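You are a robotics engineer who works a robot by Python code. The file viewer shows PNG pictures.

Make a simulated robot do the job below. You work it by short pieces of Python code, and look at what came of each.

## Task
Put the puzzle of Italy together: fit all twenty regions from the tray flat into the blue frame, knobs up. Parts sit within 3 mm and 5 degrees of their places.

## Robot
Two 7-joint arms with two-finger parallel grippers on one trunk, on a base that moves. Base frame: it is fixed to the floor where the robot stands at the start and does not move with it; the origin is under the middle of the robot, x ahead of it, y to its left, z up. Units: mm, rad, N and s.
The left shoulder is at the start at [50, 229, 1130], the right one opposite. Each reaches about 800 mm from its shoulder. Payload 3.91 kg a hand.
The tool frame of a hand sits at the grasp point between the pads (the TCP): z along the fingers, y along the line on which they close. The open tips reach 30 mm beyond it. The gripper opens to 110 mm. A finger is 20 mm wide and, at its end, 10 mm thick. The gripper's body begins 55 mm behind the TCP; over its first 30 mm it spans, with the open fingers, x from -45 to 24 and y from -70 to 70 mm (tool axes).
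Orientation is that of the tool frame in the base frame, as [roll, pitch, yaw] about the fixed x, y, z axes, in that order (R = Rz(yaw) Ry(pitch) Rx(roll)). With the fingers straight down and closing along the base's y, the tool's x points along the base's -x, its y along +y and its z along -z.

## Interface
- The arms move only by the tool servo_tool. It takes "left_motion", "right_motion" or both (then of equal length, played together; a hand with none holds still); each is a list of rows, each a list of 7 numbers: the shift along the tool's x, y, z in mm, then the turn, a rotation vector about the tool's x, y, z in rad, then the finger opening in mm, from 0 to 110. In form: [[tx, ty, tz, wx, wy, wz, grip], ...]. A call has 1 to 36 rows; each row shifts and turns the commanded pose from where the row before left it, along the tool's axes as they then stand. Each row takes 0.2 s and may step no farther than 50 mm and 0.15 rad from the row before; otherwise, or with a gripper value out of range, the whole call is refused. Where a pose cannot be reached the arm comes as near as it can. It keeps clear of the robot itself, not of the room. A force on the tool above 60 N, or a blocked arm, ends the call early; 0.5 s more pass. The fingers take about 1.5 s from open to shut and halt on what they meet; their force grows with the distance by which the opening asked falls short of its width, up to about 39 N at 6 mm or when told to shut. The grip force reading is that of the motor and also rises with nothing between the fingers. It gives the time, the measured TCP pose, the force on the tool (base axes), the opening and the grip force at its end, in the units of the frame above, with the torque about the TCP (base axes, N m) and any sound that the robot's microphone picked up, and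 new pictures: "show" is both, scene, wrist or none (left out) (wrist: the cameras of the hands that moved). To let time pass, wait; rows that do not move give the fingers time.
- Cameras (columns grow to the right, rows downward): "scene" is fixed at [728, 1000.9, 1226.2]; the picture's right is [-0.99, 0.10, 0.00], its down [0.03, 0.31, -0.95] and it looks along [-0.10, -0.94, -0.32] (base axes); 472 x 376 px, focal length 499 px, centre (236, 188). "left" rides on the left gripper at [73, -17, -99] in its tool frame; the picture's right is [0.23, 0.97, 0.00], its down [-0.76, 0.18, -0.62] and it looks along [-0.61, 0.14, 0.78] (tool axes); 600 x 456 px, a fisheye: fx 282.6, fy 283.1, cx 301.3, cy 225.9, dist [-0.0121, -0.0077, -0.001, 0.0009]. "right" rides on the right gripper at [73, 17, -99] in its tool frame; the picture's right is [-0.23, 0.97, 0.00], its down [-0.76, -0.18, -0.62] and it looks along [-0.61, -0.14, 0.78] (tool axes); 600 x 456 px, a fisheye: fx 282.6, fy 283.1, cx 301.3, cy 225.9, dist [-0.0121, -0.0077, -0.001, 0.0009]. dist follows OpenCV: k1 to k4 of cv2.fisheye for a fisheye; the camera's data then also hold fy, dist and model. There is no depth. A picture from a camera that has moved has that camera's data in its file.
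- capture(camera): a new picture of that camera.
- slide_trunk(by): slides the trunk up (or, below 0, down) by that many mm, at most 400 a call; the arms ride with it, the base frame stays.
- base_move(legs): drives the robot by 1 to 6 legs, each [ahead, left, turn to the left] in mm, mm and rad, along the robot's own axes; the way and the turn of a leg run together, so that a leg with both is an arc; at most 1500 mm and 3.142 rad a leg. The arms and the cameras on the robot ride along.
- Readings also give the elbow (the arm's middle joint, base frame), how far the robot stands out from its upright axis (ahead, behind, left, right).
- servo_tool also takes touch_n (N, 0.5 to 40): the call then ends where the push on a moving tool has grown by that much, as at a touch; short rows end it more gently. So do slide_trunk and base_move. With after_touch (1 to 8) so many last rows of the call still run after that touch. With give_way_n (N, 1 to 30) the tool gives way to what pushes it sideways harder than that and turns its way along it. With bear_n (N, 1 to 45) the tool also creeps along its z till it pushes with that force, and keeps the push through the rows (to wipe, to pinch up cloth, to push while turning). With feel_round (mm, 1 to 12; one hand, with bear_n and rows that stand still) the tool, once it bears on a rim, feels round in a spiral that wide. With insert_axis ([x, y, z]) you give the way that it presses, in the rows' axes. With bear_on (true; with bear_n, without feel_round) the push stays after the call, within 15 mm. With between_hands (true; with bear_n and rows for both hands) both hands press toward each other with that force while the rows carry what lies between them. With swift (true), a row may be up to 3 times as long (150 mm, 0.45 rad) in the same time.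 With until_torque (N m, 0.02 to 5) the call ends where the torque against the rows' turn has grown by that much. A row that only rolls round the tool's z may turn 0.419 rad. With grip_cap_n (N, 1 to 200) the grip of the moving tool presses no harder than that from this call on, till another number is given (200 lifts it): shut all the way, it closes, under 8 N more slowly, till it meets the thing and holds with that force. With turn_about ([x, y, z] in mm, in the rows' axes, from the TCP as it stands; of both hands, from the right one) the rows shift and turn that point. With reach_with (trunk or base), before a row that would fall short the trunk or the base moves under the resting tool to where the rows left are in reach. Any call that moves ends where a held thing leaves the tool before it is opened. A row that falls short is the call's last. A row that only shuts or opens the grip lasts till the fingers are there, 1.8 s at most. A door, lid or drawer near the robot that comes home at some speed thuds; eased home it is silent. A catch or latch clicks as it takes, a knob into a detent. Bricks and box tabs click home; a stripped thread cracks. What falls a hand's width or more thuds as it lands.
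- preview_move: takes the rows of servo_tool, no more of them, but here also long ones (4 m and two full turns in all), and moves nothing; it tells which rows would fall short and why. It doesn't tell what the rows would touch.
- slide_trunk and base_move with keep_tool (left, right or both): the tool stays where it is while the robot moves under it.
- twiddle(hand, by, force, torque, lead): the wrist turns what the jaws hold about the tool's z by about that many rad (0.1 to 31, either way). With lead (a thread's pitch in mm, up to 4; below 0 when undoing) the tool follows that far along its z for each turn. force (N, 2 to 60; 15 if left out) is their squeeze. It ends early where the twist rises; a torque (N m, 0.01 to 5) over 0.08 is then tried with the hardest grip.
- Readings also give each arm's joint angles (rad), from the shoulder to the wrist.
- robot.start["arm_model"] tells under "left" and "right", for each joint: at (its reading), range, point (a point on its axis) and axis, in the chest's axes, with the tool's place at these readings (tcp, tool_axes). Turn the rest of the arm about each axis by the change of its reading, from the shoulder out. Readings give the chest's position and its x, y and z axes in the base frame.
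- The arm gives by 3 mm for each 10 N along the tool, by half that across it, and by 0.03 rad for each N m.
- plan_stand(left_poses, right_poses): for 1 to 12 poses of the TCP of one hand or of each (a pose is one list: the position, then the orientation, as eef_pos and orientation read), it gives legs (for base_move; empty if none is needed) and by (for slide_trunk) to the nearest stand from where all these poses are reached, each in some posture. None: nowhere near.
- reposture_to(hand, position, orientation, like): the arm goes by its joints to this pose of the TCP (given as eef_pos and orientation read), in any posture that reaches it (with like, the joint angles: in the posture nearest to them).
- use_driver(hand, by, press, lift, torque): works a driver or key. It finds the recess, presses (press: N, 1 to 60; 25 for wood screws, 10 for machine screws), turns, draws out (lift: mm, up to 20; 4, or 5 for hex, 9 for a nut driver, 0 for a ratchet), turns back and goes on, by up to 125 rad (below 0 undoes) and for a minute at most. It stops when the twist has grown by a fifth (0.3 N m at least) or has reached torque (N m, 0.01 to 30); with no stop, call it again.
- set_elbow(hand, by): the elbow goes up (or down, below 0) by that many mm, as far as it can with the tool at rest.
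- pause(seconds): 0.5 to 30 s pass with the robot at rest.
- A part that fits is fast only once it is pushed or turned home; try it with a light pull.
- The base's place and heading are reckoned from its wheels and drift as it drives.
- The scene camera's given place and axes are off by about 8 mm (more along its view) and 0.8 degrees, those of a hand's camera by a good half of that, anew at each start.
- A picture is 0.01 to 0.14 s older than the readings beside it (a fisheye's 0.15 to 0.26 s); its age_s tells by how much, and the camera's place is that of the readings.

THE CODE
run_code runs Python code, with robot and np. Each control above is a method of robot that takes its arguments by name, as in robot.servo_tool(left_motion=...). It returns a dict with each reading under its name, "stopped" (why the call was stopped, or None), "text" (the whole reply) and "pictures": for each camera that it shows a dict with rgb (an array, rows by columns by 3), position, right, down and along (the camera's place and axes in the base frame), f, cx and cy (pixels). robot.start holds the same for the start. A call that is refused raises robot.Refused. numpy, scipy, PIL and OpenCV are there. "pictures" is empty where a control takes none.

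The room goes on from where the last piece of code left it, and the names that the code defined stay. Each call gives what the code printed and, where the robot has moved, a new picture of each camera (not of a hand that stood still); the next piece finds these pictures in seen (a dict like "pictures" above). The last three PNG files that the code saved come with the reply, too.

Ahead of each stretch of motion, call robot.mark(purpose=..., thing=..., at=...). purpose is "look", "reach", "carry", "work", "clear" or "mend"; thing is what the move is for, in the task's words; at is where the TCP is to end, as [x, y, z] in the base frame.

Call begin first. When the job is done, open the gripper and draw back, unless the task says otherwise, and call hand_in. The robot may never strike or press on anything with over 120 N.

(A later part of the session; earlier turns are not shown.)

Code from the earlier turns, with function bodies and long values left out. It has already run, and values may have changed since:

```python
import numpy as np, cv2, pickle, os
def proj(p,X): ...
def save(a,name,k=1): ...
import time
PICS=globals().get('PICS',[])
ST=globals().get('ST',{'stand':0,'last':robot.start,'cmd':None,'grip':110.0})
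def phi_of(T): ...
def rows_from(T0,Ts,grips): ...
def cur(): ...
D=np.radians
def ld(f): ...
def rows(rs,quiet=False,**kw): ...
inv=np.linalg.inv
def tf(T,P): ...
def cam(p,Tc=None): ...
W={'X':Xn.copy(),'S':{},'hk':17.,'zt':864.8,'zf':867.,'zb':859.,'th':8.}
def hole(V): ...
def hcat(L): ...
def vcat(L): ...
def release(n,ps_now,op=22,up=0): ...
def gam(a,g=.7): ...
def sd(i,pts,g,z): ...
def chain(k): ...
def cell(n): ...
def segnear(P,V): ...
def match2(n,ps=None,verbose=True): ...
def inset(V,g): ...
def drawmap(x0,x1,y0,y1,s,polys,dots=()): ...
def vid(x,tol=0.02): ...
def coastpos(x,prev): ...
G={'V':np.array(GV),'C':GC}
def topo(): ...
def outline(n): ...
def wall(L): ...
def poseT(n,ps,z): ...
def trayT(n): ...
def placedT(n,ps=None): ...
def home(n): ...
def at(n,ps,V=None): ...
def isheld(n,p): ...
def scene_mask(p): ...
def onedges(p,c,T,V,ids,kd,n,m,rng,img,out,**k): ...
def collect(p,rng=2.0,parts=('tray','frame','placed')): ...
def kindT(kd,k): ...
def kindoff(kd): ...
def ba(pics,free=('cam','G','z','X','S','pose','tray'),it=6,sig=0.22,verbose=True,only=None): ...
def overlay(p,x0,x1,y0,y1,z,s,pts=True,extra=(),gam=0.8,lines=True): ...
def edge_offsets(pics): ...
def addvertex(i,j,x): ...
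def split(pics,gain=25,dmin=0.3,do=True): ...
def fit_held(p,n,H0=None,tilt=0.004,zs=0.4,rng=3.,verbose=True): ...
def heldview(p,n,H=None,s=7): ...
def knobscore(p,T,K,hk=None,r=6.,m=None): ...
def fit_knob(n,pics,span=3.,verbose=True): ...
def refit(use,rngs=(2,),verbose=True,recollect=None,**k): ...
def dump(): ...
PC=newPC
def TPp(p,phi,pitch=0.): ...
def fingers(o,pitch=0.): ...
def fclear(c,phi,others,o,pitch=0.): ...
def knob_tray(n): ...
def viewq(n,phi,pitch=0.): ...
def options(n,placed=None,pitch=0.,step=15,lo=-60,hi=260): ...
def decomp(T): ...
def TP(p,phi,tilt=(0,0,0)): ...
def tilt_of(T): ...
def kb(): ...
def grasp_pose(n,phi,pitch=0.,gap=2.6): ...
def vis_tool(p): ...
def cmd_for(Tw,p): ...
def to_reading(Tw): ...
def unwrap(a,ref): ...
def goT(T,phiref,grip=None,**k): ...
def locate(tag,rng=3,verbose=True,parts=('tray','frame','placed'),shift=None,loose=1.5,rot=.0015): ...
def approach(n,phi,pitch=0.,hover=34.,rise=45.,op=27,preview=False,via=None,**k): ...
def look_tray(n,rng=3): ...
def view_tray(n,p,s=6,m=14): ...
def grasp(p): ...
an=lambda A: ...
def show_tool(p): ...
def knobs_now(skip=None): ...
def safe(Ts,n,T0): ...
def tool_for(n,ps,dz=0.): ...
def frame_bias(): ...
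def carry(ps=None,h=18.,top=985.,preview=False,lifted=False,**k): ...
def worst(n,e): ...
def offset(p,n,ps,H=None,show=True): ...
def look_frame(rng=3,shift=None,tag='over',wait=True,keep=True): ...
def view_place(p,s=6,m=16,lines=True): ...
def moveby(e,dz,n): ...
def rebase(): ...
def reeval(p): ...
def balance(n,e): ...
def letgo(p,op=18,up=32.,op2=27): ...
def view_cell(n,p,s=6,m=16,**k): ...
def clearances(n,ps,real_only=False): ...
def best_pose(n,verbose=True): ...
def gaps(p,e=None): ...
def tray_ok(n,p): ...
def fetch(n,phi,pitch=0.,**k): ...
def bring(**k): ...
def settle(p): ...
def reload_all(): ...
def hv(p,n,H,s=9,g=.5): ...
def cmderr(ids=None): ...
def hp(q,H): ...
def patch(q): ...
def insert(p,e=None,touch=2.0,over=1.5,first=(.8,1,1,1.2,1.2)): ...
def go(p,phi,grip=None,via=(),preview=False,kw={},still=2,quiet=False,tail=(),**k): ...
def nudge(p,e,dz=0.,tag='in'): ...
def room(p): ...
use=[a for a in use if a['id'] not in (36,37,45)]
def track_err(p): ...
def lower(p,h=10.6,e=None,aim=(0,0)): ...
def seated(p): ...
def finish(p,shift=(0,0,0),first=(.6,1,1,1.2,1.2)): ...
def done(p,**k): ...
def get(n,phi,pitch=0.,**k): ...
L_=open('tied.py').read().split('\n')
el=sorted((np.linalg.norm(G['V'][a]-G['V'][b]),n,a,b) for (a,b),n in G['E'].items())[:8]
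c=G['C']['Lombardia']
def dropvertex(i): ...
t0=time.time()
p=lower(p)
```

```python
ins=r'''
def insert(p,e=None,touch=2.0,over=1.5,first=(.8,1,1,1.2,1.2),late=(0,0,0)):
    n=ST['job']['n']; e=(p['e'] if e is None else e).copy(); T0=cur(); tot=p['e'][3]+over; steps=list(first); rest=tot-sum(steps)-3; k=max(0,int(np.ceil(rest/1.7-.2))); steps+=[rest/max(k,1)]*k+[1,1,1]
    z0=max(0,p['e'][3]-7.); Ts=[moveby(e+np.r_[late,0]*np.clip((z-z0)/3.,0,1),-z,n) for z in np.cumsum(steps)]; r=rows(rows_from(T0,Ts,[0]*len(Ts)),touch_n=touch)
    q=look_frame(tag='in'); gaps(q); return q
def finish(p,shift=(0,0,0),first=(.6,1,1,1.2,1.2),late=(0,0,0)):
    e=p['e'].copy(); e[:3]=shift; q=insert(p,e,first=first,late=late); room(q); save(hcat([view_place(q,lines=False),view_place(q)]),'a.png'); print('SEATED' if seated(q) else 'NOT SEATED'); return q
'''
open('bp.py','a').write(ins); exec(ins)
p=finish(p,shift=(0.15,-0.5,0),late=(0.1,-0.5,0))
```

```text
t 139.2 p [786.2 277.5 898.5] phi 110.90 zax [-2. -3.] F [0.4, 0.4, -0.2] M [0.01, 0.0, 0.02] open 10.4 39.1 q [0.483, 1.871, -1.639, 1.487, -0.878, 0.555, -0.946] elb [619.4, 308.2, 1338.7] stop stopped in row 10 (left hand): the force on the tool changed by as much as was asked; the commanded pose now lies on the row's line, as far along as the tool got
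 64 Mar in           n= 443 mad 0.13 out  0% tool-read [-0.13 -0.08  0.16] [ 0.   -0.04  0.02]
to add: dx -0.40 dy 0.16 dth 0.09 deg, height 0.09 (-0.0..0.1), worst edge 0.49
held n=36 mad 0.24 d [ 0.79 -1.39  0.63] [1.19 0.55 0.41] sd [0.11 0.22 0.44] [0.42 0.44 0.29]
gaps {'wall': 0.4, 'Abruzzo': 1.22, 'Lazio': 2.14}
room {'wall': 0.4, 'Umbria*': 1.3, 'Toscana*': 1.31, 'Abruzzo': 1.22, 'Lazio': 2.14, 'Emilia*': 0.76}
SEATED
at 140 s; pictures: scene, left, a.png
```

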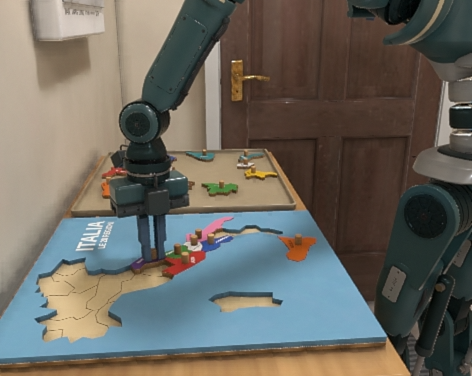

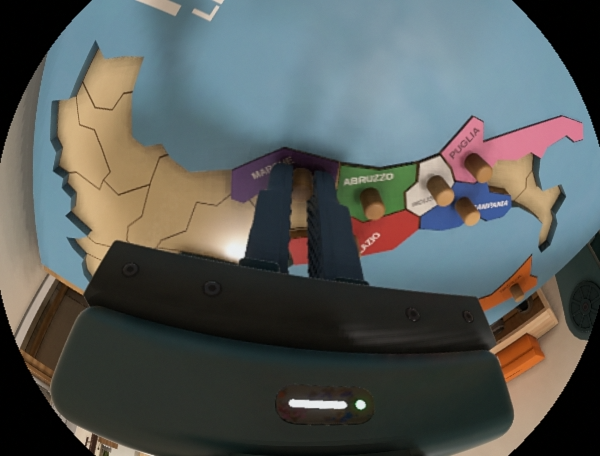

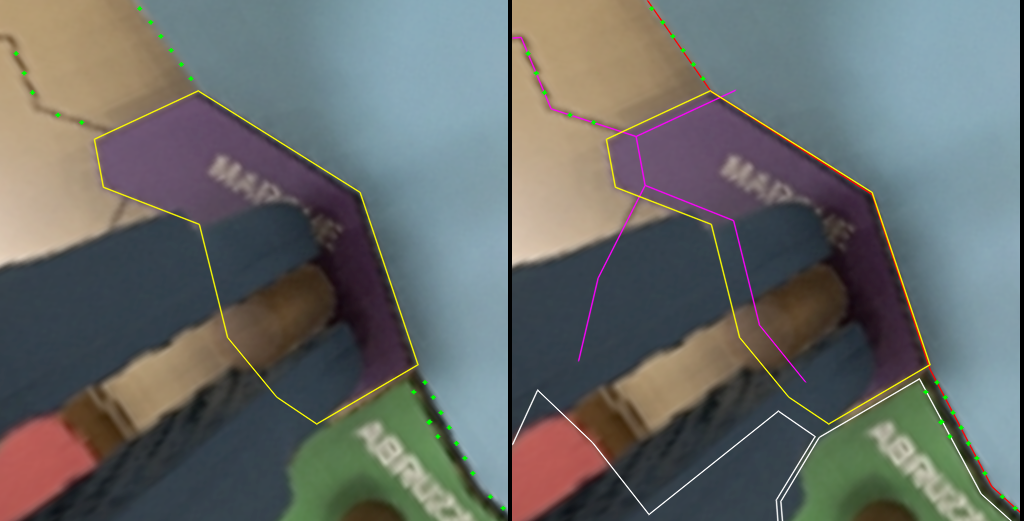

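```python
q=done(p); options('Umbria',lo=85,hi=130,step=10)
q=get('Umbria',105)
```

```text
65 Mar left         n= 521 mad 0.13 out  0% tool-read [0.25 0.01 0.16] [-0.04 -0.02  0.02]
Marche lies off by [0.61 0.24] 0.13 deg worst edge 0.67 pts 26 None
 65 Mar left         n= 521 mad 0.12 out  0% tool-read [ 0.2  -0.12  0.15] [-0.02 -0.01  0.02]
X [ 1.93  0.69 -3.49] [ 0.   -0.34 -0.06] {'zt': 864.12, 'zf': 865.95, 'zb': 858.16, 'th': 8.83, 'dp': 0.59, 'dw': 0.24}
{'Sic': (-0.2, 0.4, -0.0), 'Pug': (-0.1, -0.3, 0.1), 'Cam': (-0.2, -0.6, 0.3), 'Laz': (-0.5, 0.4, -0.0), 'Mol': (-0.9, 0.4, -1.2), 'Abr': (-0.3, 0.8, 0.6), 'Mar': (0.6, 0.2, 0.1)}
Umbria tray [ 572. -254.] place [778. 303.] turn -11
  pick   85 place   74 | room tray  59.7 frame   8.0 | seen 0.55 err 0.44
  pick   95 place   84 | room tray  62.0 frame  10.4 | seen 0.58 err 0.42
  pick  105 place   94 | room tray  59.6 frame  12.2 | seen 0.55 err 0.41
  pick  115 place  104 | room tray  56.2 frame  14.1 | seen 0.48 err 0.51
  pick  125 place  114 | room tray  52.5 frame  13.5 | seen 0.48 err 0.54
every row is in reach 19
t 146.0 p [ 571.3 -251.3  924.7] phi 105.11 zax [-3.  8.] F [0.5, 0.3, 0.5] M [-0.01, 0.0, -0.01] open 27.5 0.3 q [0.702, 0.571, -0.799, 1.581, -2.274, 1.738, 0.412] elb [600.6, 48.5, 1080.1] stop None
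  err [ 0.18  0.17 -1.85] [0.43 0.15 0.11] rows 19
 66 Umb over         n= 112 mad 0.20 out  1% tool-read [ 0.9   1.76 -0.44] [-0.02  0.12  0.13]
Umbria knob moved [0.16 0.97] pics [66]
tray pose moved [ 0.31 -0.2 ] -0.06 knob [0.29 0.78] pts 25
to go [ -0.34  -1.07 -27.69] [-0.39 -0.27 -0.23]
tray fit 25 good 0.96
t 148.6 p [ 571.1 -252.6  897.5] phi 104.60 zax [ 5. -4.] F [0.3, -0.3, -0.3] M [0.0, 0.03, 0.0] open 27.5 0.1 q [0.672, 0.562, -0.826, 1.541, -2.307, 1.663, 0.391] elb [595.2, 45.9, 1071.8] stop None
  err [ 0.33 -0.06 -1.36] [ 0.16 -0.01 -0.17] rows 8
t 149.8 p [ 571.1 -252.6  897.6] phi 104.60 zax [ 5. -4.] F [-0.1, 0.1, -0.1] M [0.04, -0.01, 0.0] open 10.4 38.7 q [0.672, 0.564, -0.826, 1.541, -2.307, 1.663, 0.391] elb [595.2, 45.9, 1071.8] stop None
 67 Umb grip         n=  90 mad 0.24 out  0% tool-read [ 0.68  1.88 -0.7 ] [-0.01  0.09  0.01]
held n=30 mad 0.27 d [ 0.23  0.35 -0.3 ] [0.06 0.02 0.73] sd [0.06 0.09 0.21] [0.17 0.17 0.2 ]
knob in tool [-0.08  0.04  0.84]
 67 Umb grip         n=  90 mad 0.20 out  0% tool-read [ 0.48  1.65 -0.67] [-0.02  0.06  0.  ]
X [ 1.9   0.65 -3.51] [-0.   -0.34 -0.06] {'zt': 864.12, 'zf': 865.95, 'zb': 858.15, 'th': 8.84, 'dp': 0.58, 'dw': 0.23}
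held n=30 mad 0.31 d [ 0.43  0.05 -0.09] [0.03 0.01 0.62] sd [0.05 0.07 0.11] [0.11 0.11 0.2 ]
at 150 s; pictures: scene, left, b.png, a.png
```

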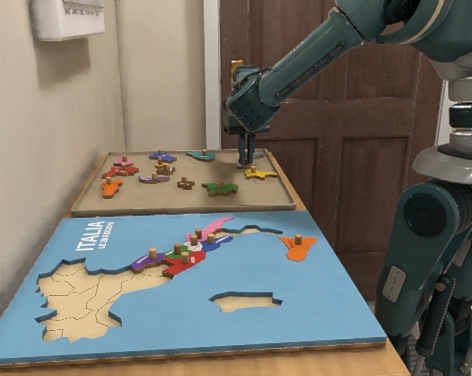

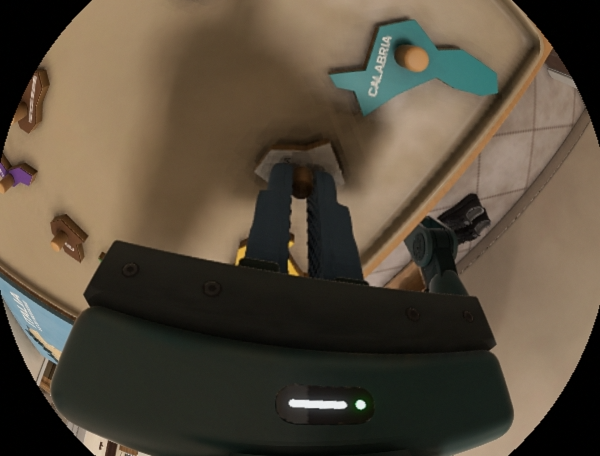

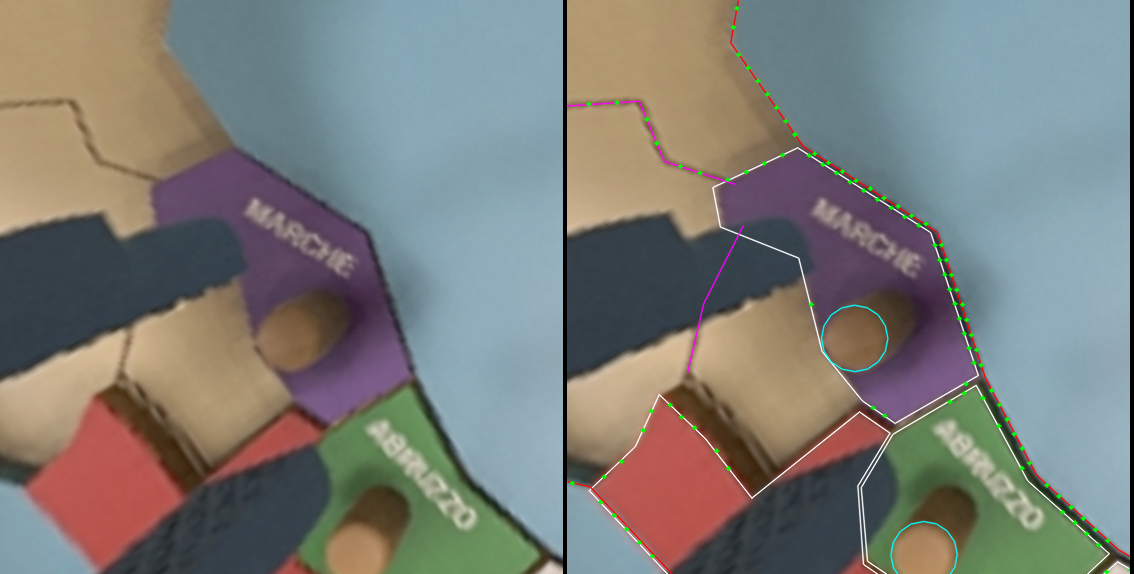

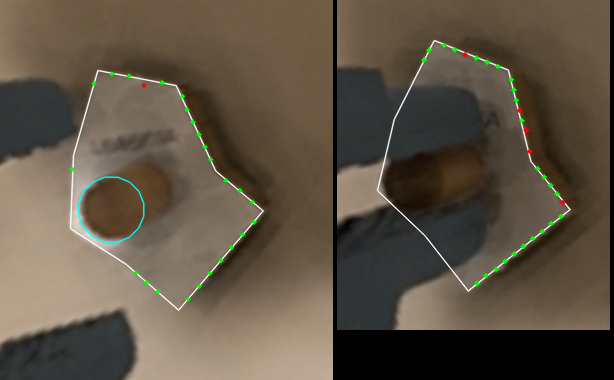

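```python
p=bring()
if p is not None and np.hypot(*p['e'][:2])<4: p=lower(p); room(p)
```

```text
every row is in reach 21 clear of knobs (np.float64(9.5), 17, np.float64(9.5), np.float64(-3.9)) top z 974
t 154.1 p [778.7 306.9 919. ] phi 93.14 zax [ 4. -4.] F [0.0, 0.8, -0.3] M [-0.01, 0.02, -0.02] open 10.4 39.5 q [0.572, 1.955, -1.737, 1.51, -0.829, 0.574, -1.361] elb [605.0, 322.2, 1352.2] stop None
  err [ 0.9  -0.22 -0.07] [ 0.04 -0.11  0.03] rows 21
 68 Umb over         n= 514 mad 0.15 out  2% tool-read [ 0.72 -0.46  0.48] [ 0.02  0.02 -0.05]
held n=32 mad 0.18 d [-0.36 -0.15  0.03] [-0.01  0.   -0.49] sd [0.05 0.06 0.12] [0.11 0.11 0.2 ]
to add: dx -0.96 dy 0.18 dth 0.28 deg, height 19.03, worst edge 1.04
 68 Umb over         n= 514 mad 0.14 out  1% tool-read [ 0.69 -0.49  0.49] [ 0.02  0.01 -0.05]
X [ 1.92  0.64 -3.52] [-0.   -0.34 -0.06] {'zt': 864.11, 'zf': 865.94, 'zb': 858.15, 'th': 8.83, 'dp': 0.59, 'dw': 0.23}
held n=30 mad 0.32 d [ 0.43  0.05 -0.09] [0.03 0.01 0.62] sd [0.05 0.07 0.11] [0.11 0.11 0.2 ]
aim [-0.02 -0.01] -0.11 deg {'wall': np.float64(20.43), 'Marche': np.float64(1.2), 'Toscana*': np.float64(1.17), 'Lazio': np.float64(1.24)}
held n=32 mad 0.18 d [-0.36 -0.15  0.03] [-0.01  0.   -0.49] sd [0.05 0.06 0.12] [0.11 0.11 0.2 ]
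to add: dx -0.81 dy 0.11 dth 0.18 deg, height 19.08, worst edge 0.84
play now [ 1.07 -0.42] -0.02
 69 Umb low          n= 514 mad 0.12 out  1% tool-read [ 0.14 -0.65  0.11] [-0.03  0.04 -0.  ]
held n=32 mad 0.17 d [-0.35 -0.07  0.01] [-0.   -0.   -0.39] sd [0.05 0.06 0.11] [0.11 0.11 0.19]
to add: dx -0.50 dy -0.02 dth 0.23 deg, height 9.75, worst edge 0.52
asked [-0.28 -0.1 ] 0.16 got [-0.31  0.12] -0.05
gaps {'wall': 20.0, 'Marche': 1.09, 'Lazio': 1.61}
room {'wall': 20.0, 'Marche': 1.09, 'Toscana*': 0.95, 'Lazio': 1.61}
at 156 s; pictures: scene, left, b.png
```

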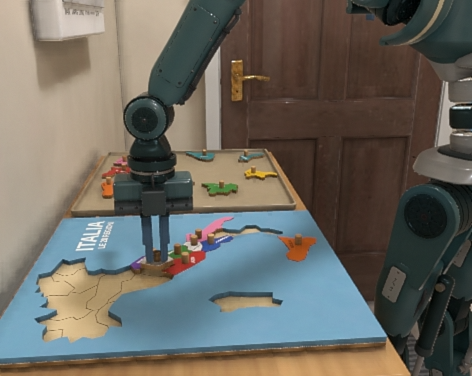

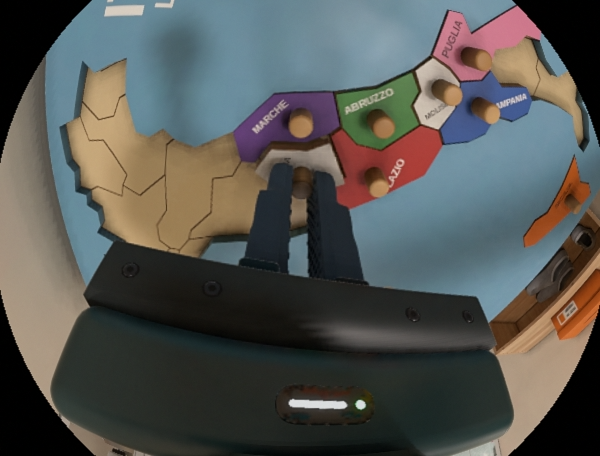

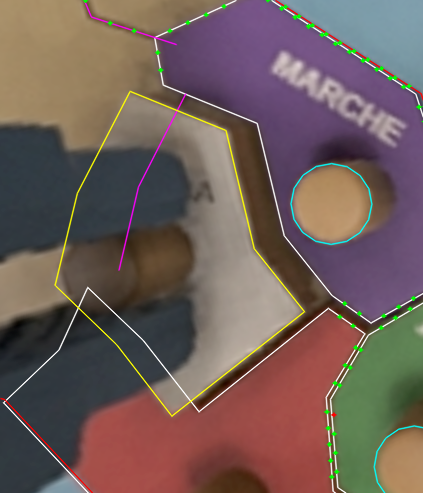

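```python
p=finish(p,shift=(-0.3,-0.1,0),late=(-0.3,-0.6,0))
if seated(p): q=done(p)
```

```text
t 159.0 p [777.2 307.  900. ] phi 93.14 zax [ 4. -4.] F [0.2, 0.2, 0.1] M [-0.01, -0.01, 0.01] open 10.4 38.5 q [0.579, 1.906, -1.775, 1.484, -0.81, 0.536, -1.374] elb [611.9, 317.2, 1336.8] stop stopped in row 10 (left hand): the force on the tool changed by as much as was asked; the commanded pose now lies on the row's line, as far along as the tool got
 70 Umb in           n= 513 mad 0.13 out  1% tool-read [ 0.38 -0.64 -0.32] [-0.04  0.02 -0.05]
to add: dx 1.04 dy 0.32 dth -0.07 deg, height -0.05 (-0.1..-0.0), worst edge 1.03
held n=32 mad 0.13 d [-0.4   0.12 -0.17] [-0.11 -0.21 -0.26] sd [0.06 0.12 0.29] [0.48 0.47 0.25]
gaps {'wall': 21.29, 'Marche': 1.11, 'Lazio': -0.06}
room {'wall': 21.29, 'Marche': 1.11, 'Toscana*': 1.83, 'Lazio': -0.06}
SEATED
 71 Umb left         n= 564 mad 0.13 out  2% tool-read [ 0.25 -1.16 -0.24] [-0.01 -0.02 -0.04]
Umbria lies off by [-1.45 -0.26] -0.43 deg worst edge 1.34 pts 25 None
 71 Umb left         n= 564 mad 0.11 out  1% tool-read [ 0.22 -1.13 -0.22] [-0.01 -0.02 -0.04]
X [ 1.96  0.62 -3.49] [ 0.   -0.34 -0.06] {'zt': 864.1, 'zf': 865.92, 'zb': 858.14, 'th': 8.79, 'dp': 0.59, 'dw': 0.24}
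{'Sic': (-0.3, 0.4, -0.0), 'Pug': (-0.1, -0.3, 0.1), 'Cam': (-0.2, -0.6, 0.3), 'Laz': (-0.5, 0.4, -0.0), 'Mol': (-0.9, 0.4, -1.3), 'Abr': (-0.3, 0.8, 0.6), 'Mar': (0.4, 0.1, -0.3), 'Umb': (-1.5, -0.2, -0.4)}
at 162 s; pictures: scene, left, a.png, b.png
```

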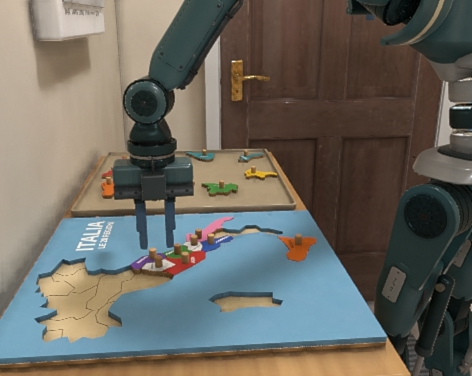

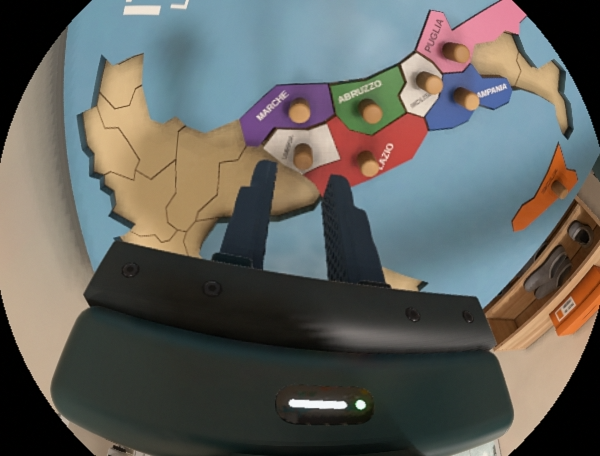

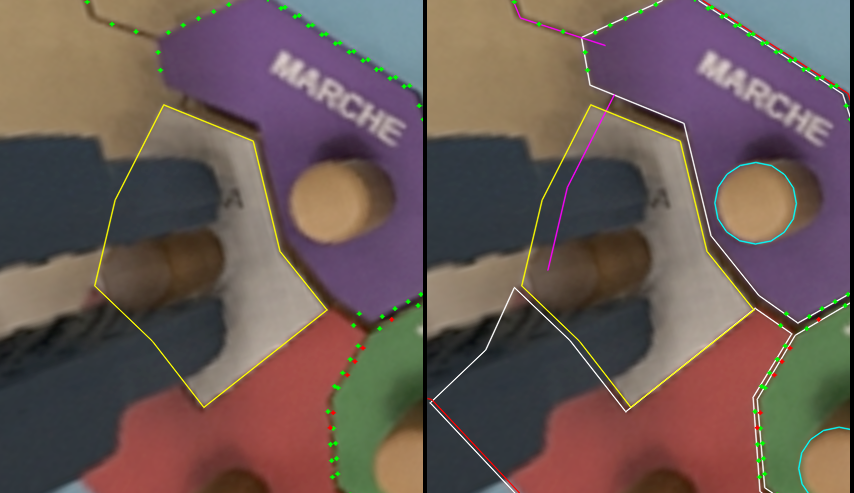

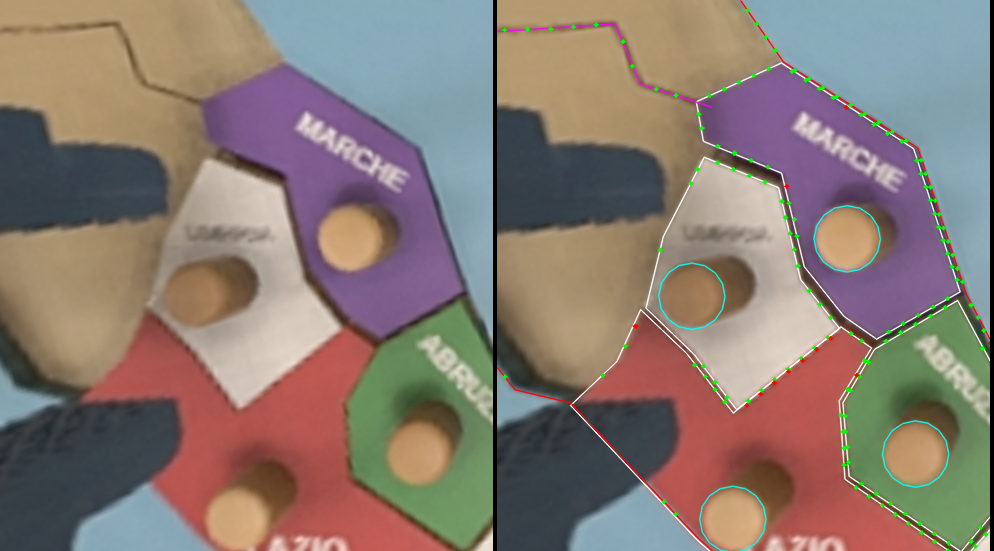

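```python
pl2=r'''
HP=np.array([(x,y,z) for x in(-45,24) for y in(-70,70) for z in(-55,-110)]+[(80+a,-17+b,-105+c) for a in(-20,22) for b in(-20,20) for c in(-25,20)]+[(46*np.cos(t),46*np.sin(t),z) for t in np.arange(0,6.28,.4) for z in(-110,-238)],float)
def wallgap(T): P=tf(T,HP); return (968+0.021*(P[:,1]-80)-P[:,0]).min()
def place_pose(n,phi,pitch): return placedT(n,home(n))@inv(trayT(n))@grasp_pose(n,phi,pitch)
def reach(T,sh): w=tf(T,np.array([[0,0,-190.]]))[0]; return np.linalg.norm(w-sh)
def j7gap(T,sh):
    w=tf(T,np.array([[0,0,-190.]]))[0]-sh; d=np.linalg.norm(w); al=np.degrees(np.arccos(min(1,d/611))); az=np.degrees(np.arctan2(w[1],w[0]))
    return (np.degrees(phi_of(T))-az+0.6*al)%360
def survey(n,placed,shs,pitches=(0,-10,-20,10,20),top=4):
    rot=(-PC[n]['tray'][2]+np.pi)%(2*np.pi)-np.pi; ot=[knob_tray(k) for k in PC if k!=n and k not in placed]; op=[PC[k]['K'] for k in placed]; R=[]
    for f in range(-60,300,10):
        for pt in pitches:
            A=grasp_pose(n,D(f),D(pt)); B=place_pose(n,D(f),D(pt)); wg=min(wallgap(A),wallgap(B))
            if wg<14: continue
            rm=min(fclear(knob_tray(n),D(f),ot,26,D(pt)),fclear(PC[n]['K'],D(f)+rot,op,18,D(pt)))
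            if rm<3.5: continue
            for (nm,s1,s2) in shs:
                ra,rb=reach(A,s1),reach(B,s2); ja,jb=j7gap(A,s1),j7gap(B,s2)
                if max(ra,rb)>592 or min(ja,jb)<22 or max(ja,jb)>335: continue
                azs=np.degrees(np.arctan2(*(B[:2,3]-s2[:2])[::-1])-np.arctan2(*(A[:2,3]-s1[:2])[::-1]))
                if abs(ja+np.degrees(rot)-azs-jb)>90: continue
                R.append((nm,f,pt,ra,rb,wg,rm,ja,jb))
    print(n,'turn %.0f'%np.degrees(rot)); vq={}
    for nm,_,_ in shs:
        L=[r for r in R if r[0]==nm]
        for r in L:
            if r[1:3] not in vq: vq[r[1:3]]=viewq(n,D(r[1]),D(r[2]))
        L.sort(key=lambda r:vq[r[1:3]][1]+0.012*abs(r[2])+0.004*max(0,max(r[3:5])-570))
        for r in L[:top]: print('   %-5s pick %4d pitch %3d reach %.0f %.0f wall %.0f room %.1f j7 %.0f %.0f'%r,'seen %.2f err %.2f'%vq[r[1:3]])
'''
open('pl2.py','w').write(pl2); exec(pl2)
print(PC['Basilicata'].get('rough'))
sh=lambda y,z:np.array([374.,y,z])
shs=[('A',sh(215,1200),sh(215,1200)),('B',sh(110,1200),sh(110,1200)),('C',sh(20,1200),sh(20,1200)),('C>A',sh(0,1200),sh(215,1200))]
pl_=list(ST['placed'])
for n in ('Toscana','Calabria','Basilicata','Emilia','Veneto','Friuli','Liguria','Lombardia','Trentino','Piemonte','Aosta','Sardegna'):
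    survey(n,pl_,shs,top=2); pl_.append(n)
```

```text
True
Toscana turn 82
   A     pick  130 pitch  20 reach 588 389 wall 128 room 15.9 j7 204 229 seen 0.71 err 0.28
   A     pick  140 pitch  20 reach 592 394 wall 133 room 18.9 j7 214 241 seen 0.71 err 0.27
   B     pick  160 pitch   0 reach 566 492 wall 104 room 27.5 j7 231 236 seen 0.74 err 0.23
   B     pick  170 pitch   0 reach 567 493 wall 103 room 25.8 j7 241 246 seen 0.72 err 0.23
   C     pick  160 pitch   0 reach 494 540 wall 104 room 27.5 j7 233 222 seen 0.74 err 0.23
   C     pick  170 pitch   0 reach 495 540 wall 103 room 25.8 j7 243 232 seen 0.72 err 0.23
   C>A   pick  160 pitch   0 reach 479 453 wall 104 room 27.5 j7 233 251 seen 0.74 err 0.23
   C>A   pick  170 pitch   0 reach 480 454 wall 103 room 25.8 j7 243 261 seen 0.72 err 0.23
Calabria turn -49
   A     pick  130 pitch   0 reach 590 269 wall 278 room 69.3 j7 210 129 seen 0.61 err 0.28
   A     pick  250 pitch -10 reach 567 297 wall 238 room 72.4 j7 332 244 seen 0.63 err 0.25
   B     pick  130 pitch   0 reach 494 274 wall 278 room 69.3 j7 219 104 seen 0.61 err 0.28
   B     pick  240 pitch   0 reach 499 270 wall 257 room 73.2 j7 329 215 seen 0.56 err 0.28
   C     pick  130 pitch   0 reach 415 309 wall 278 room 69.3 j7 221 84 seen 0.61 err 0.28
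   C     pick  240 pitch   0 reach 419 304 wall 257 room 73.2 j7 331 195 seen 0.56 err 0.28
   C>A   pick  130 pitch   0 reach 398 269 wall 278 room 69.3 j7 221 129 seen 0.61 err 0.28
   C>A   pick  240 pitch   0 reach 402 266 wall 257 room 73.2 j7 331 240 seen 0.56 err 0.28
Basilicata turn 158
   A     pick  120 pitch  10 reach 569 326 wall 115 room 22.6 j7 180 326 seen 0.60 err 0.40
   A     pick  110 pitch  10 reach 571 320 wall 119 room 21.2 j7 169 316 seen 0.58 err 0.40
   B     pick  110 pitch   0 reach 533 321 wall 114 room 22.2 j7 167 289 seen 0.61 err 0.39
   B     pick  120 pitch   0 reach 532 321 wall 104 room 22.8 j7 178 299 seen 0.60 err 0.40
   C     pick  110 pitch   0 reach 481 352 wall 114 room 22.2 j7 164 272 seen 0.61 err 0.39
   C     pick  120 pitch   0 reach 481 353 wall 104 room 22.8 j7 174 282 seen 0.60 err 0.40
   C>A   pick  110 pitch   0 reach 472 314 wall 114 room 22.2 j7 163 310 seen 0.61 err 0.39
   C>A   pick  120 pitch   0 reach 471 315 wall 104 room 22.8 j7 173 320 seen 0.60 err 0.40
Emilia turn -16
Veneto turn 168
   A     pick   50 pitch   0 reach 451 527 wall 14 room 11.8 j7 139 225 seen 0.67 err 0.28
   A     pick   60 pitch   0 reach 450 528 wall 26 room 8.9 j7 149 235 seen 0.65 err 0.30
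   B     pick   50 pitch   0 reach 363 558 wall 14 room 11.8 j7 138 210 seen 0.67 err 0.28
   B     pick   60 pitch   0 reach 363 558 wall 26 room 8.9 j7 148 220 seen 0.65 err 0.30
   C     pick   30 pitch  10 reach 310 563 wall 17 room 14.7 j7 104 180 seen 0.69 err 0.28
   C     pick   40 pitch  10 reach 304 562 wall 23 room 12.5 j7 114 191 seen 0.67 err 0.28
   C>A   pick   50 pitch   0 reach 285 527 wall 14 room 11.8 j7 130 225 seen 0.67 err 0.28
   C>A   pick   60 pitch   0 reach 284 528 wall 26 room 8.9 j7 140 235 seen 0.65 err 0.30
Friuli turn 106
   C     pick  240 pitch -20 reach 419 564 wall 23 room 25.4 j7 279 329 seen 0.51 err 0.54
Liguria turn -73
   A     pick  110 pitch   0 reach 573 530 wall 51 room 75.4 j7 162 30 seen 0.72 err 0.35
   A     pick  120 pitch   0 reach 573 529 wall 48 room 77.7 j7 172 40 seen 0.61 err 0.42
   B     pick  260 pitch   0 reach 516 574 wall 34 room 70.1 j7 311 164 seen 0.45 err 0.42
   B     pick  120 pitch   0 reach 513 580 wall 48 room 77.7 j7 171 24 seen 0.61 err 0.42
   C     pick  130 pitch -20 reach 540 567 wall 35 room 75.3 j7 172 31 seen 0.68 err 0.35
   C     pick  140 pitch -20 reach 544 571 wall 22 room 76.5 j7 180 41 seen 0.57 err 0.46
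   C>A   pick  110 pitch   0 reach 468 530 wall 51 room 75.4 j7 153 30 seen 0.72 err 0.35
   C>A   pick  120 pitch   0 reach 468 529 wall 48 room 77.7 j7 163 40 seen 0.61 err 0.42
Lombardia turn -81
   A     pick  110 pitch -10 reach 444 528 wall 14 room 34.6 j7 184 29 seen 0.69 err 0.25
   A     pick  120 pitch -20 reach 482 499 wall 19 room 34.0 j7 191 45 seen 0.70 err 0.25
   B     pick  120 pitch -20 reach 413 535 wall 19 room 34.0 j7 186 30 seen 0.70 err 0.25
   B     pick  250 pitch  20 reach 376 548 wall 16 room 37.6 j7 326 151 seen 0.69 err 0.28
   C     pick  260 pitch  20 reach 334 591 wall 22 room 36.1 j7 326 148 seen 0.61 err 0.46
   C     pick  270 pitch  20 reach 346 583 wall 23 room 33.9 j7 334 161 seen 0.59 err 0.51
   C>A   pick  110 pitch -10 reach 327 528 wall 14 room 34.6 j7 164 29 seen 0.69 err 0.25
   C>A   pick  120 pitch -20 reach 360 499 wall 19 room 34.0 j7 175 45 seen 0.70 err 0.25
Trentino turn 25
Piemonte turn -60
   C>A   pick  230 pitch  10 reach 565 528 wall 17 room 6.1 j7 272 161 seen 0.70 err 0.26
   C>A   pick  220 pitch  10 reach 558 533 wall 15 room 5.5 j7 263 149 seen 0.70 err 0.27
Aosta turn -97
   C>A   pick  130 pitch -20 reach 587 524 wall 20 room 8.9 j7 175 28 seen 0.37 err 0.74
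   C>A   pick  270 pitch  20 reach 565 530 wall 16 room 9.3 j7 324 162 seen 0.15 err 0.91
Sardegna turn 51
   B     pick  150 pitch  20 reach 587 377 wall 94 room 99.0 j7 211 182 seen 0.56 err 0.30
   B     pick  140 pitch  20 reach 584 384 wall 94 room 99.0 j7 200 170 seen 0.43 err 0.35
   C     pick  170 pitch   0 reach 589 502 wall 57 room 99.0 j7 223 190 seen 0.71 err 0.24
   C     pick  180 pitch   0 reach 589 502 wall 62 room 99.0 j7 233 200 seen 0.75 err 0.25
   C>A   pick  170 pitch   0 reach 575 372 wall 57 room 99.0 j7 224 220 seen 0.71 err 0.24
   C>A   pick  180 pitch   0 reach 576 372 wall 62 room 99.0 j7 234 230 seen 0.75 err 0.25
at 162 s; pictures: none, as the robot has not moved
```

```python
def rectx(p,x,y0,y1,z0,z1,s):
    c=cam(p) if 'Tc' in p else p; ys=y1-np.arange(int((y1-y0)*s))/s; zs=z1-np.arange(int((z1-z0)*s))/s; Z,Y=np.meshgrid(zs,ys,indexing='ij')
    P=np.stack([np.full(Y.size,x),Y.ravel(),Z.ravel()],1); uv=proj(c,P).astype(np.float32).reshape(*Y.shape,2); uv[((P-c['position'])@c['along']).reshape(Y.shape)<0]=-5
    return cv2.remap(p['rgb'],uv[...,0],uv[...,1],cv2.INTER_CUBIC)
fs=sorted(f for f in os.listdir('pics') if f.endswith('right.json')); print(fs)
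def ldp(f):
    j=ld(f); return {k:(np.array(v) if isinstance(v,list) else v) for k,v in j.items()}
pr2=ldp(fs[-1]); print(pr2['position'])
save(vcat([hcat([gam(PICS[i]['rgb'],.8) for i in ii]) for ii in ((3,54),(60,62))]),'a.png',1.2)
save(hcat([gam(PICS[5]['rgb'],.8),gam(pr2['rgb'],.8)]),'b.png',1.2)
```

```text
['000_right.json', '001_right.json', '005_right.json', '008_right.json', '029_right.json', '032_right.json', '036_right.json', '047_right.json', '050_right.json', '053_right.json', '058_right.json', '062_right.json', '071_right.json', '076_right.json', '080_right.json', '083_right.json', '086_right.json', '089_right.json', '095_right.json', '099_right.json', '101_right.json', '107_right.json', '114_right.json', '118_right.json', '123_right.json', '127_right.json', '131_right.json', '135_right.json', '143_right.json', '148_right.json', '152_right.json', '156_right.json', '160_right.json', '164_right.json', '168_right.json', '176_right.json', '184_right.json', '188_right.json', '192_right.json', '196_right.json', '200_right.json', '208_right.json', '216_right.json', '220_right.json', '231_right.json', '239_right.json', '246_right.json', '254_right.json', '259_right.json', '263_right.json', '267_right.json', '278_right.json', '286_right.json', '293_right.json']
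[ 190.7 -217.8 1352.4]
at 162 s; pictures: a.png, b.png
```

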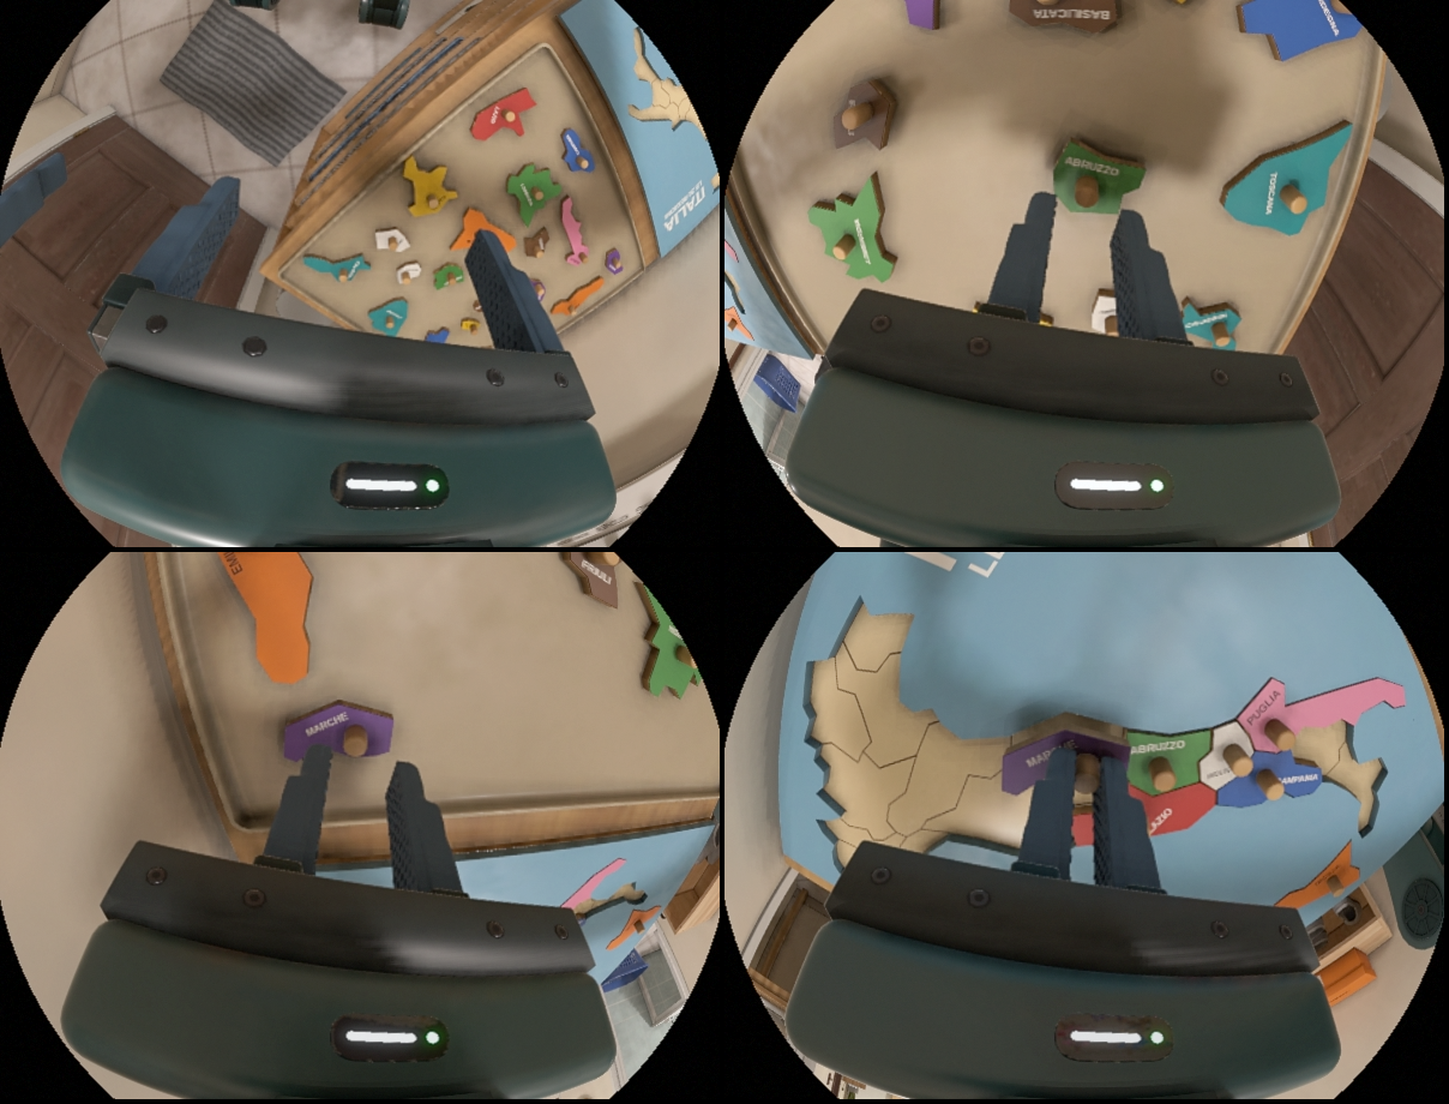

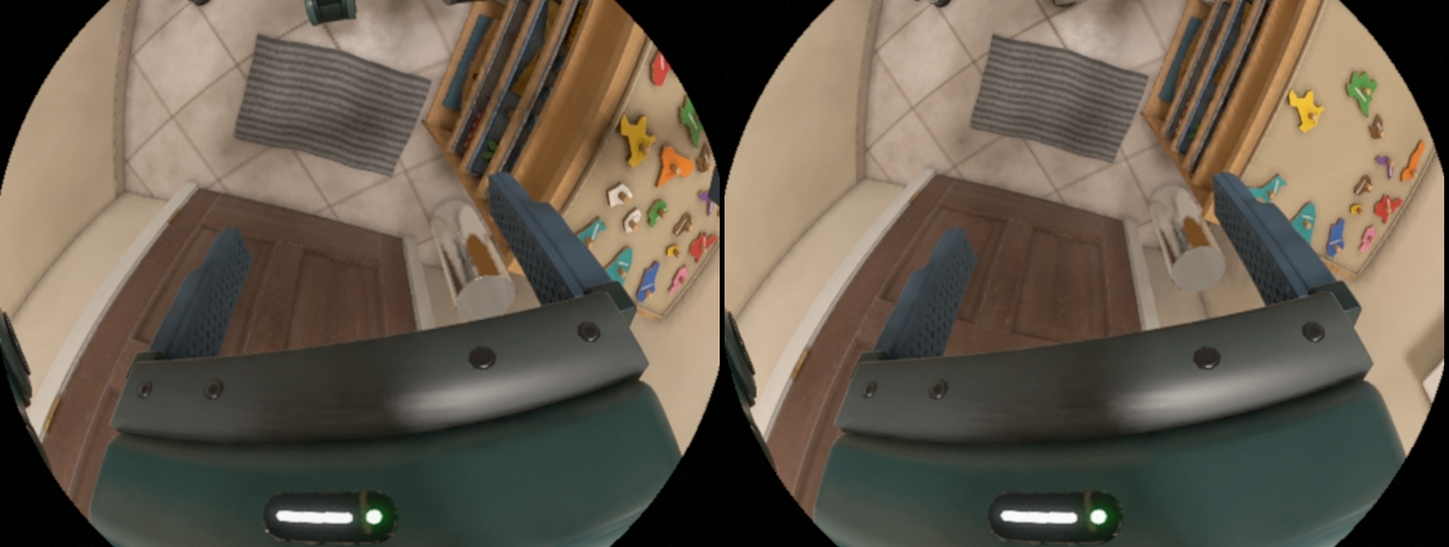

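```python
import os,glob,time
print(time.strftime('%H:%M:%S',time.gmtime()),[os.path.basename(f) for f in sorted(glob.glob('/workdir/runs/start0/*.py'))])
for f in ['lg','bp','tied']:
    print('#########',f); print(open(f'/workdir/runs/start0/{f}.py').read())
```

```text
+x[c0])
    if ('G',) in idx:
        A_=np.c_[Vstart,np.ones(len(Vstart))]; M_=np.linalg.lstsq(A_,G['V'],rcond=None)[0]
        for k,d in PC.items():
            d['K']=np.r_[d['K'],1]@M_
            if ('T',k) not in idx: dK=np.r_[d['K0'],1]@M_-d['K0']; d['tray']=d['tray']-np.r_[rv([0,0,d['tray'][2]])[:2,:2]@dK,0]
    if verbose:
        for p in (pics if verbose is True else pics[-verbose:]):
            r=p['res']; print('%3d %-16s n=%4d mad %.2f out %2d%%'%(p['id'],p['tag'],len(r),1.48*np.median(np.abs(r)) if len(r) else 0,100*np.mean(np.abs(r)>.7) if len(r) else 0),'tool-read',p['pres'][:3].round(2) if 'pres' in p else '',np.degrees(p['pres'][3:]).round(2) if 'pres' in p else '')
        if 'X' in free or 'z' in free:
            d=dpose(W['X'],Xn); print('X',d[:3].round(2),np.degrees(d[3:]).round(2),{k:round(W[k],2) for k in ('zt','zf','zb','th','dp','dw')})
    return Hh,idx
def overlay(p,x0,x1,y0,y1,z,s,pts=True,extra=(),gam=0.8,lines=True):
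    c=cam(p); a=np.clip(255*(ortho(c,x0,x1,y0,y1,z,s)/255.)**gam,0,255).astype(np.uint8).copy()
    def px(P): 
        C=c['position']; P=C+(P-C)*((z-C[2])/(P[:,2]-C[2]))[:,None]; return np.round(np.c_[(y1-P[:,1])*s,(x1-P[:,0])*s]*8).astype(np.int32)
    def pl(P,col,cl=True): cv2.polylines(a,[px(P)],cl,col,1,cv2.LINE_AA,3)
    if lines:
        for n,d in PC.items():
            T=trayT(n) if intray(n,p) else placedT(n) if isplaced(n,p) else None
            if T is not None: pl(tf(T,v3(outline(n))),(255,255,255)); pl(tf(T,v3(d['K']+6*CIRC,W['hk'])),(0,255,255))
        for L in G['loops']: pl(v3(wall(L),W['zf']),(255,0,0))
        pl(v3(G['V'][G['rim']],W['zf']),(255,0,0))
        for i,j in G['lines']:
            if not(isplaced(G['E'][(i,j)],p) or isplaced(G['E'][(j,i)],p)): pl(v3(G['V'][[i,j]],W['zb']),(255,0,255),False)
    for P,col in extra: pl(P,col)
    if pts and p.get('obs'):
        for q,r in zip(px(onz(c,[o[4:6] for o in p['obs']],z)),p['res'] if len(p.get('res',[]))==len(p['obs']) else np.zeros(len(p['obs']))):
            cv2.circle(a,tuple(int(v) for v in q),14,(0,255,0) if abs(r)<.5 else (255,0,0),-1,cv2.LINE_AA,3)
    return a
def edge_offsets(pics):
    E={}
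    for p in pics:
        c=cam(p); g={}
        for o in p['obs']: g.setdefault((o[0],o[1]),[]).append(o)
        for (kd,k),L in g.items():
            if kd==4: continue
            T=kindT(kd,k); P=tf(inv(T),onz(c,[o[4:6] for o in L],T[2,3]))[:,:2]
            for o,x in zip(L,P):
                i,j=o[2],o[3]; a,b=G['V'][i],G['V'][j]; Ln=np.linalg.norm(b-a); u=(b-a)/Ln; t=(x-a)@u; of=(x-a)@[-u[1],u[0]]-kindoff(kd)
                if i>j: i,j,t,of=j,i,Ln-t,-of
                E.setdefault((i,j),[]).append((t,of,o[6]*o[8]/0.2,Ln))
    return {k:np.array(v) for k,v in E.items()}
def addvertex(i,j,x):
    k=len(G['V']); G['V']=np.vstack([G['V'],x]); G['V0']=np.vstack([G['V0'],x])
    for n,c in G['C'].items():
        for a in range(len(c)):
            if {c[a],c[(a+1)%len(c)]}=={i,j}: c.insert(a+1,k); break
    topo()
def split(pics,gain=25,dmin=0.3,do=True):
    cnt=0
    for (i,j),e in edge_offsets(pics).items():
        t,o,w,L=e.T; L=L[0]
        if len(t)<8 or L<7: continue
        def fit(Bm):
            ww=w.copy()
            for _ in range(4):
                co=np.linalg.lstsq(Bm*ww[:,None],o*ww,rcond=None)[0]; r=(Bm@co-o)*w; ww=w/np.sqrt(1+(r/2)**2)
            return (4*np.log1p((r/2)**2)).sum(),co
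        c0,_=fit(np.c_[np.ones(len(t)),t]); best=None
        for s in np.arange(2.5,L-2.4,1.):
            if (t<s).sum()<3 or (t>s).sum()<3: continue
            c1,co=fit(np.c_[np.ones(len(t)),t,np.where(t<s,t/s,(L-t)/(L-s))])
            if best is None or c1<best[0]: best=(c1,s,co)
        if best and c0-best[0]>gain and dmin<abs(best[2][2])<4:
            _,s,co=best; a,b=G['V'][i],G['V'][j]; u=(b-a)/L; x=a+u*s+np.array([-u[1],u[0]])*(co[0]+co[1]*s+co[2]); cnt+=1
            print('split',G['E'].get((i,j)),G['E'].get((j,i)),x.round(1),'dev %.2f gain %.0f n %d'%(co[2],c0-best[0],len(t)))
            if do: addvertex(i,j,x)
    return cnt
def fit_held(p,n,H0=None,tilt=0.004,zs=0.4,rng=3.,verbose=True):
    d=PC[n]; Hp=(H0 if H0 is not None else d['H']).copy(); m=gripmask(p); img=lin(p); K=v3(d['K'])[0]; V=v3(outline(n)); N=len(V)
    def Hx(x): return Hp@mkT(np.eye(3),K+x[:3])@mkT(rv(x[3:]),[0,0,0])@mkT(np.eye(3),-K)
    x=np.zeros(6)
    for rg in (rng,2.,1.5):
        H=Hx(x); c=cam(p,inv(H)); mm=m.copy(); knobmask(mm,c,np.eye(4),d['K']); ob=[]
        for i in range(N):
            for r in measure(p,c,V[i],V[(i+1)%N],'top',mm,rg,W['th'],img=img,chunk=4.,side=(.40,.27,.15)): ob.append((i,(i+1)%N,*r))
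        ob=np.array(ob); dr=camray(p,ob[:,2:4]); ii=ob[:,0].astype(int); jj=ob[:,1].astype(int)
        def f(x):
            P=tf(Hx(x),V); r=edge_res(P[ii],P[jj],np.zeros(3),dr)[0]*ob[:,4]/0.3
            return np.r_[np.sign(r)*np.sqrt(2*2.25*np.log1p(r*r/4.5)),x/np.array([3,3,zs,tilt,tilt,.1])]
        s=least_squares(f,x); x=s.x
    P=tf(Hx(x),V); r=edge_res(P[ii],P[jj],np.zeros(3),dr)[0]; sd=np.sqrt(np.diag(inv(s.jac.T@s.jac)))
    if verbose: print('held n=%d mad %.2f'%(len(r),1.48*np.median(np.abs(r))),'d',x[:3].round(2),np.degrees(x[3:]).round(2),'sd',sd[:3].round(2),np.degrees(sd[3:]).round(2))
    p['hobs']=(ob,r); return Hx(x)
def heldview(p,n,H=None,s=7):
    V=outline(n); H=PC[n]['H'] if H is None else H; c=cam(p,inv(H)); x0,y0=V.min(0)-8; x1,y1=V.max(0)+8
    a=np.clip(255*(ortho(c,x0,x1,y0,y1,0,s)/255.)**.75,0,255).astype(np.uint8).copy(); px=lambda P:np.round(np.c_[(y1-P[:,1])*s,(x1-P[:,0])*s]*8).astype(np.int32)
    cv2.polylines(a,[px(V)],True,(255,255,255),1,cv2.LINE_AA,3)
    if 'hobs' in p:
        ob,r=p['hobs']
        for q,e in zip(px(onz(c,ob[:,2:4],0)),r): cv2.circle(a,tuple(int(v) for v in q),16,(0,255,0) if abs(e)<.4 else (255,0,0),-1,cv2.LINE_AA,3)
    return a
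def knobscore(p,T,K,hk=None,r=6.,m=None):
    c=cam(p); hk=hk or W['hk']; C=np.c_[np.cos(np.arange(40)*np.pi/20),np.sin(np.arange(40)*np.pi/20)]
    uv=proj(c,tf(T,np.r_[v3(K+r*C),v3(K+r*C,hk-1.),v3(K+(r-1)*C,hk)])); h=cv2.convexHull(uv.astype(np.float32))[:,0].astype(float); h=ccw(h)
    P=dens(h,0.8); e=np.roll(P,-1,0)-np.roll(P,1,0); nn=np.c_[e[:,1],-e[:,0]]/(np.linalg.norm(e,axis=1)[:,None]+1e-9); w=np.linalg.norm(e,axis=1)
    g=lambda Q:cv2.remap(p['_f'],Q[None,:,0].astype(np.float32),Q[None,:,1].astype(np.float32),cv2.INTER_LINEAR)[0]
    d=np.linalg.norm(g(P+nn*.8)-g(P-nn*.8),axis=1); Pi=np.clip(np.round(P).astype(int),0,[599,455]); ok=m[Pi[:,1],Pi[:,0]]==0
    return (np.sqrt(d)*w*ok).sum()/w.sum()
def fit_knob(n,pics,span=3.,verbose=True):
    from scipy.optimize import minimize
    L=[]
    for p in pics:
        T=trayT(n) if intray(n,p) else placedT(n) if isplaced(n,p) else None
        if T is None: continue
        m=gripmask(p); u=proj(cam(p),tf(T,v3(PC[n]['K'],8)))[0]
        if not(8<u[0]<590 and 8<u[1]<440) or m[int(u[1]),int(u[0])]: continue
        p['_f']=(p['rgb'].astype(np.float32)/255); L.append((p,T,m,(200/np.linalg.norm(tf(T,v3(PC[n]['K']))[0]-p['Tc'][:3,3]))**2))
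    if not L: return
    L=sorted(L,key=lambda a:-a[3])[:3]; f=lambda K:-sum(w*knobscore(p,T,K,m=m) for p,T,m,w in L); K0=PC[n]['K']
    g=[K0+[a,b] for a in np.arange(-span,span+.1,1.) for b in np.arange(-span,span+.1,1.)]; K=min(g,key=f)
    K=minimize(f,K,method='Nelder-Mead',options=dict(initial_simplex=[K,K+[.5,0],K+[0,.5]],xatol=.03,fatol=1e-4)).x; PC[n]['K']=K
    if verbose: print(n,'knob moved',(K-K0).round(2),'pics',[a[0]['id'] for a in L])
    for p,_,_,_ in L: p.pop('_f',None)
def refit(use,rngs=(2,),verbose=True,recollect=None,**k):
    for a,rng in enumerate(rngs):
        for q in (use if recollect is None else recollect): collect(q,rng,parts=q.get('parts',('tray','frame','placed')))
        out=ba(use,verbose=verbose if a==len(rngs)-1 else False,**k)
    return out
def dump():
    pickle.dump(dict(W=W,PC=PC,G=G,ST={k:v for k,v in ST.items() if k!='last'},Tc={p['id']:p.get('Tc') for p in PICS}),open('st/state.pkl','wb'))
at 162 s; pictures: none, as the robot has not moved
```

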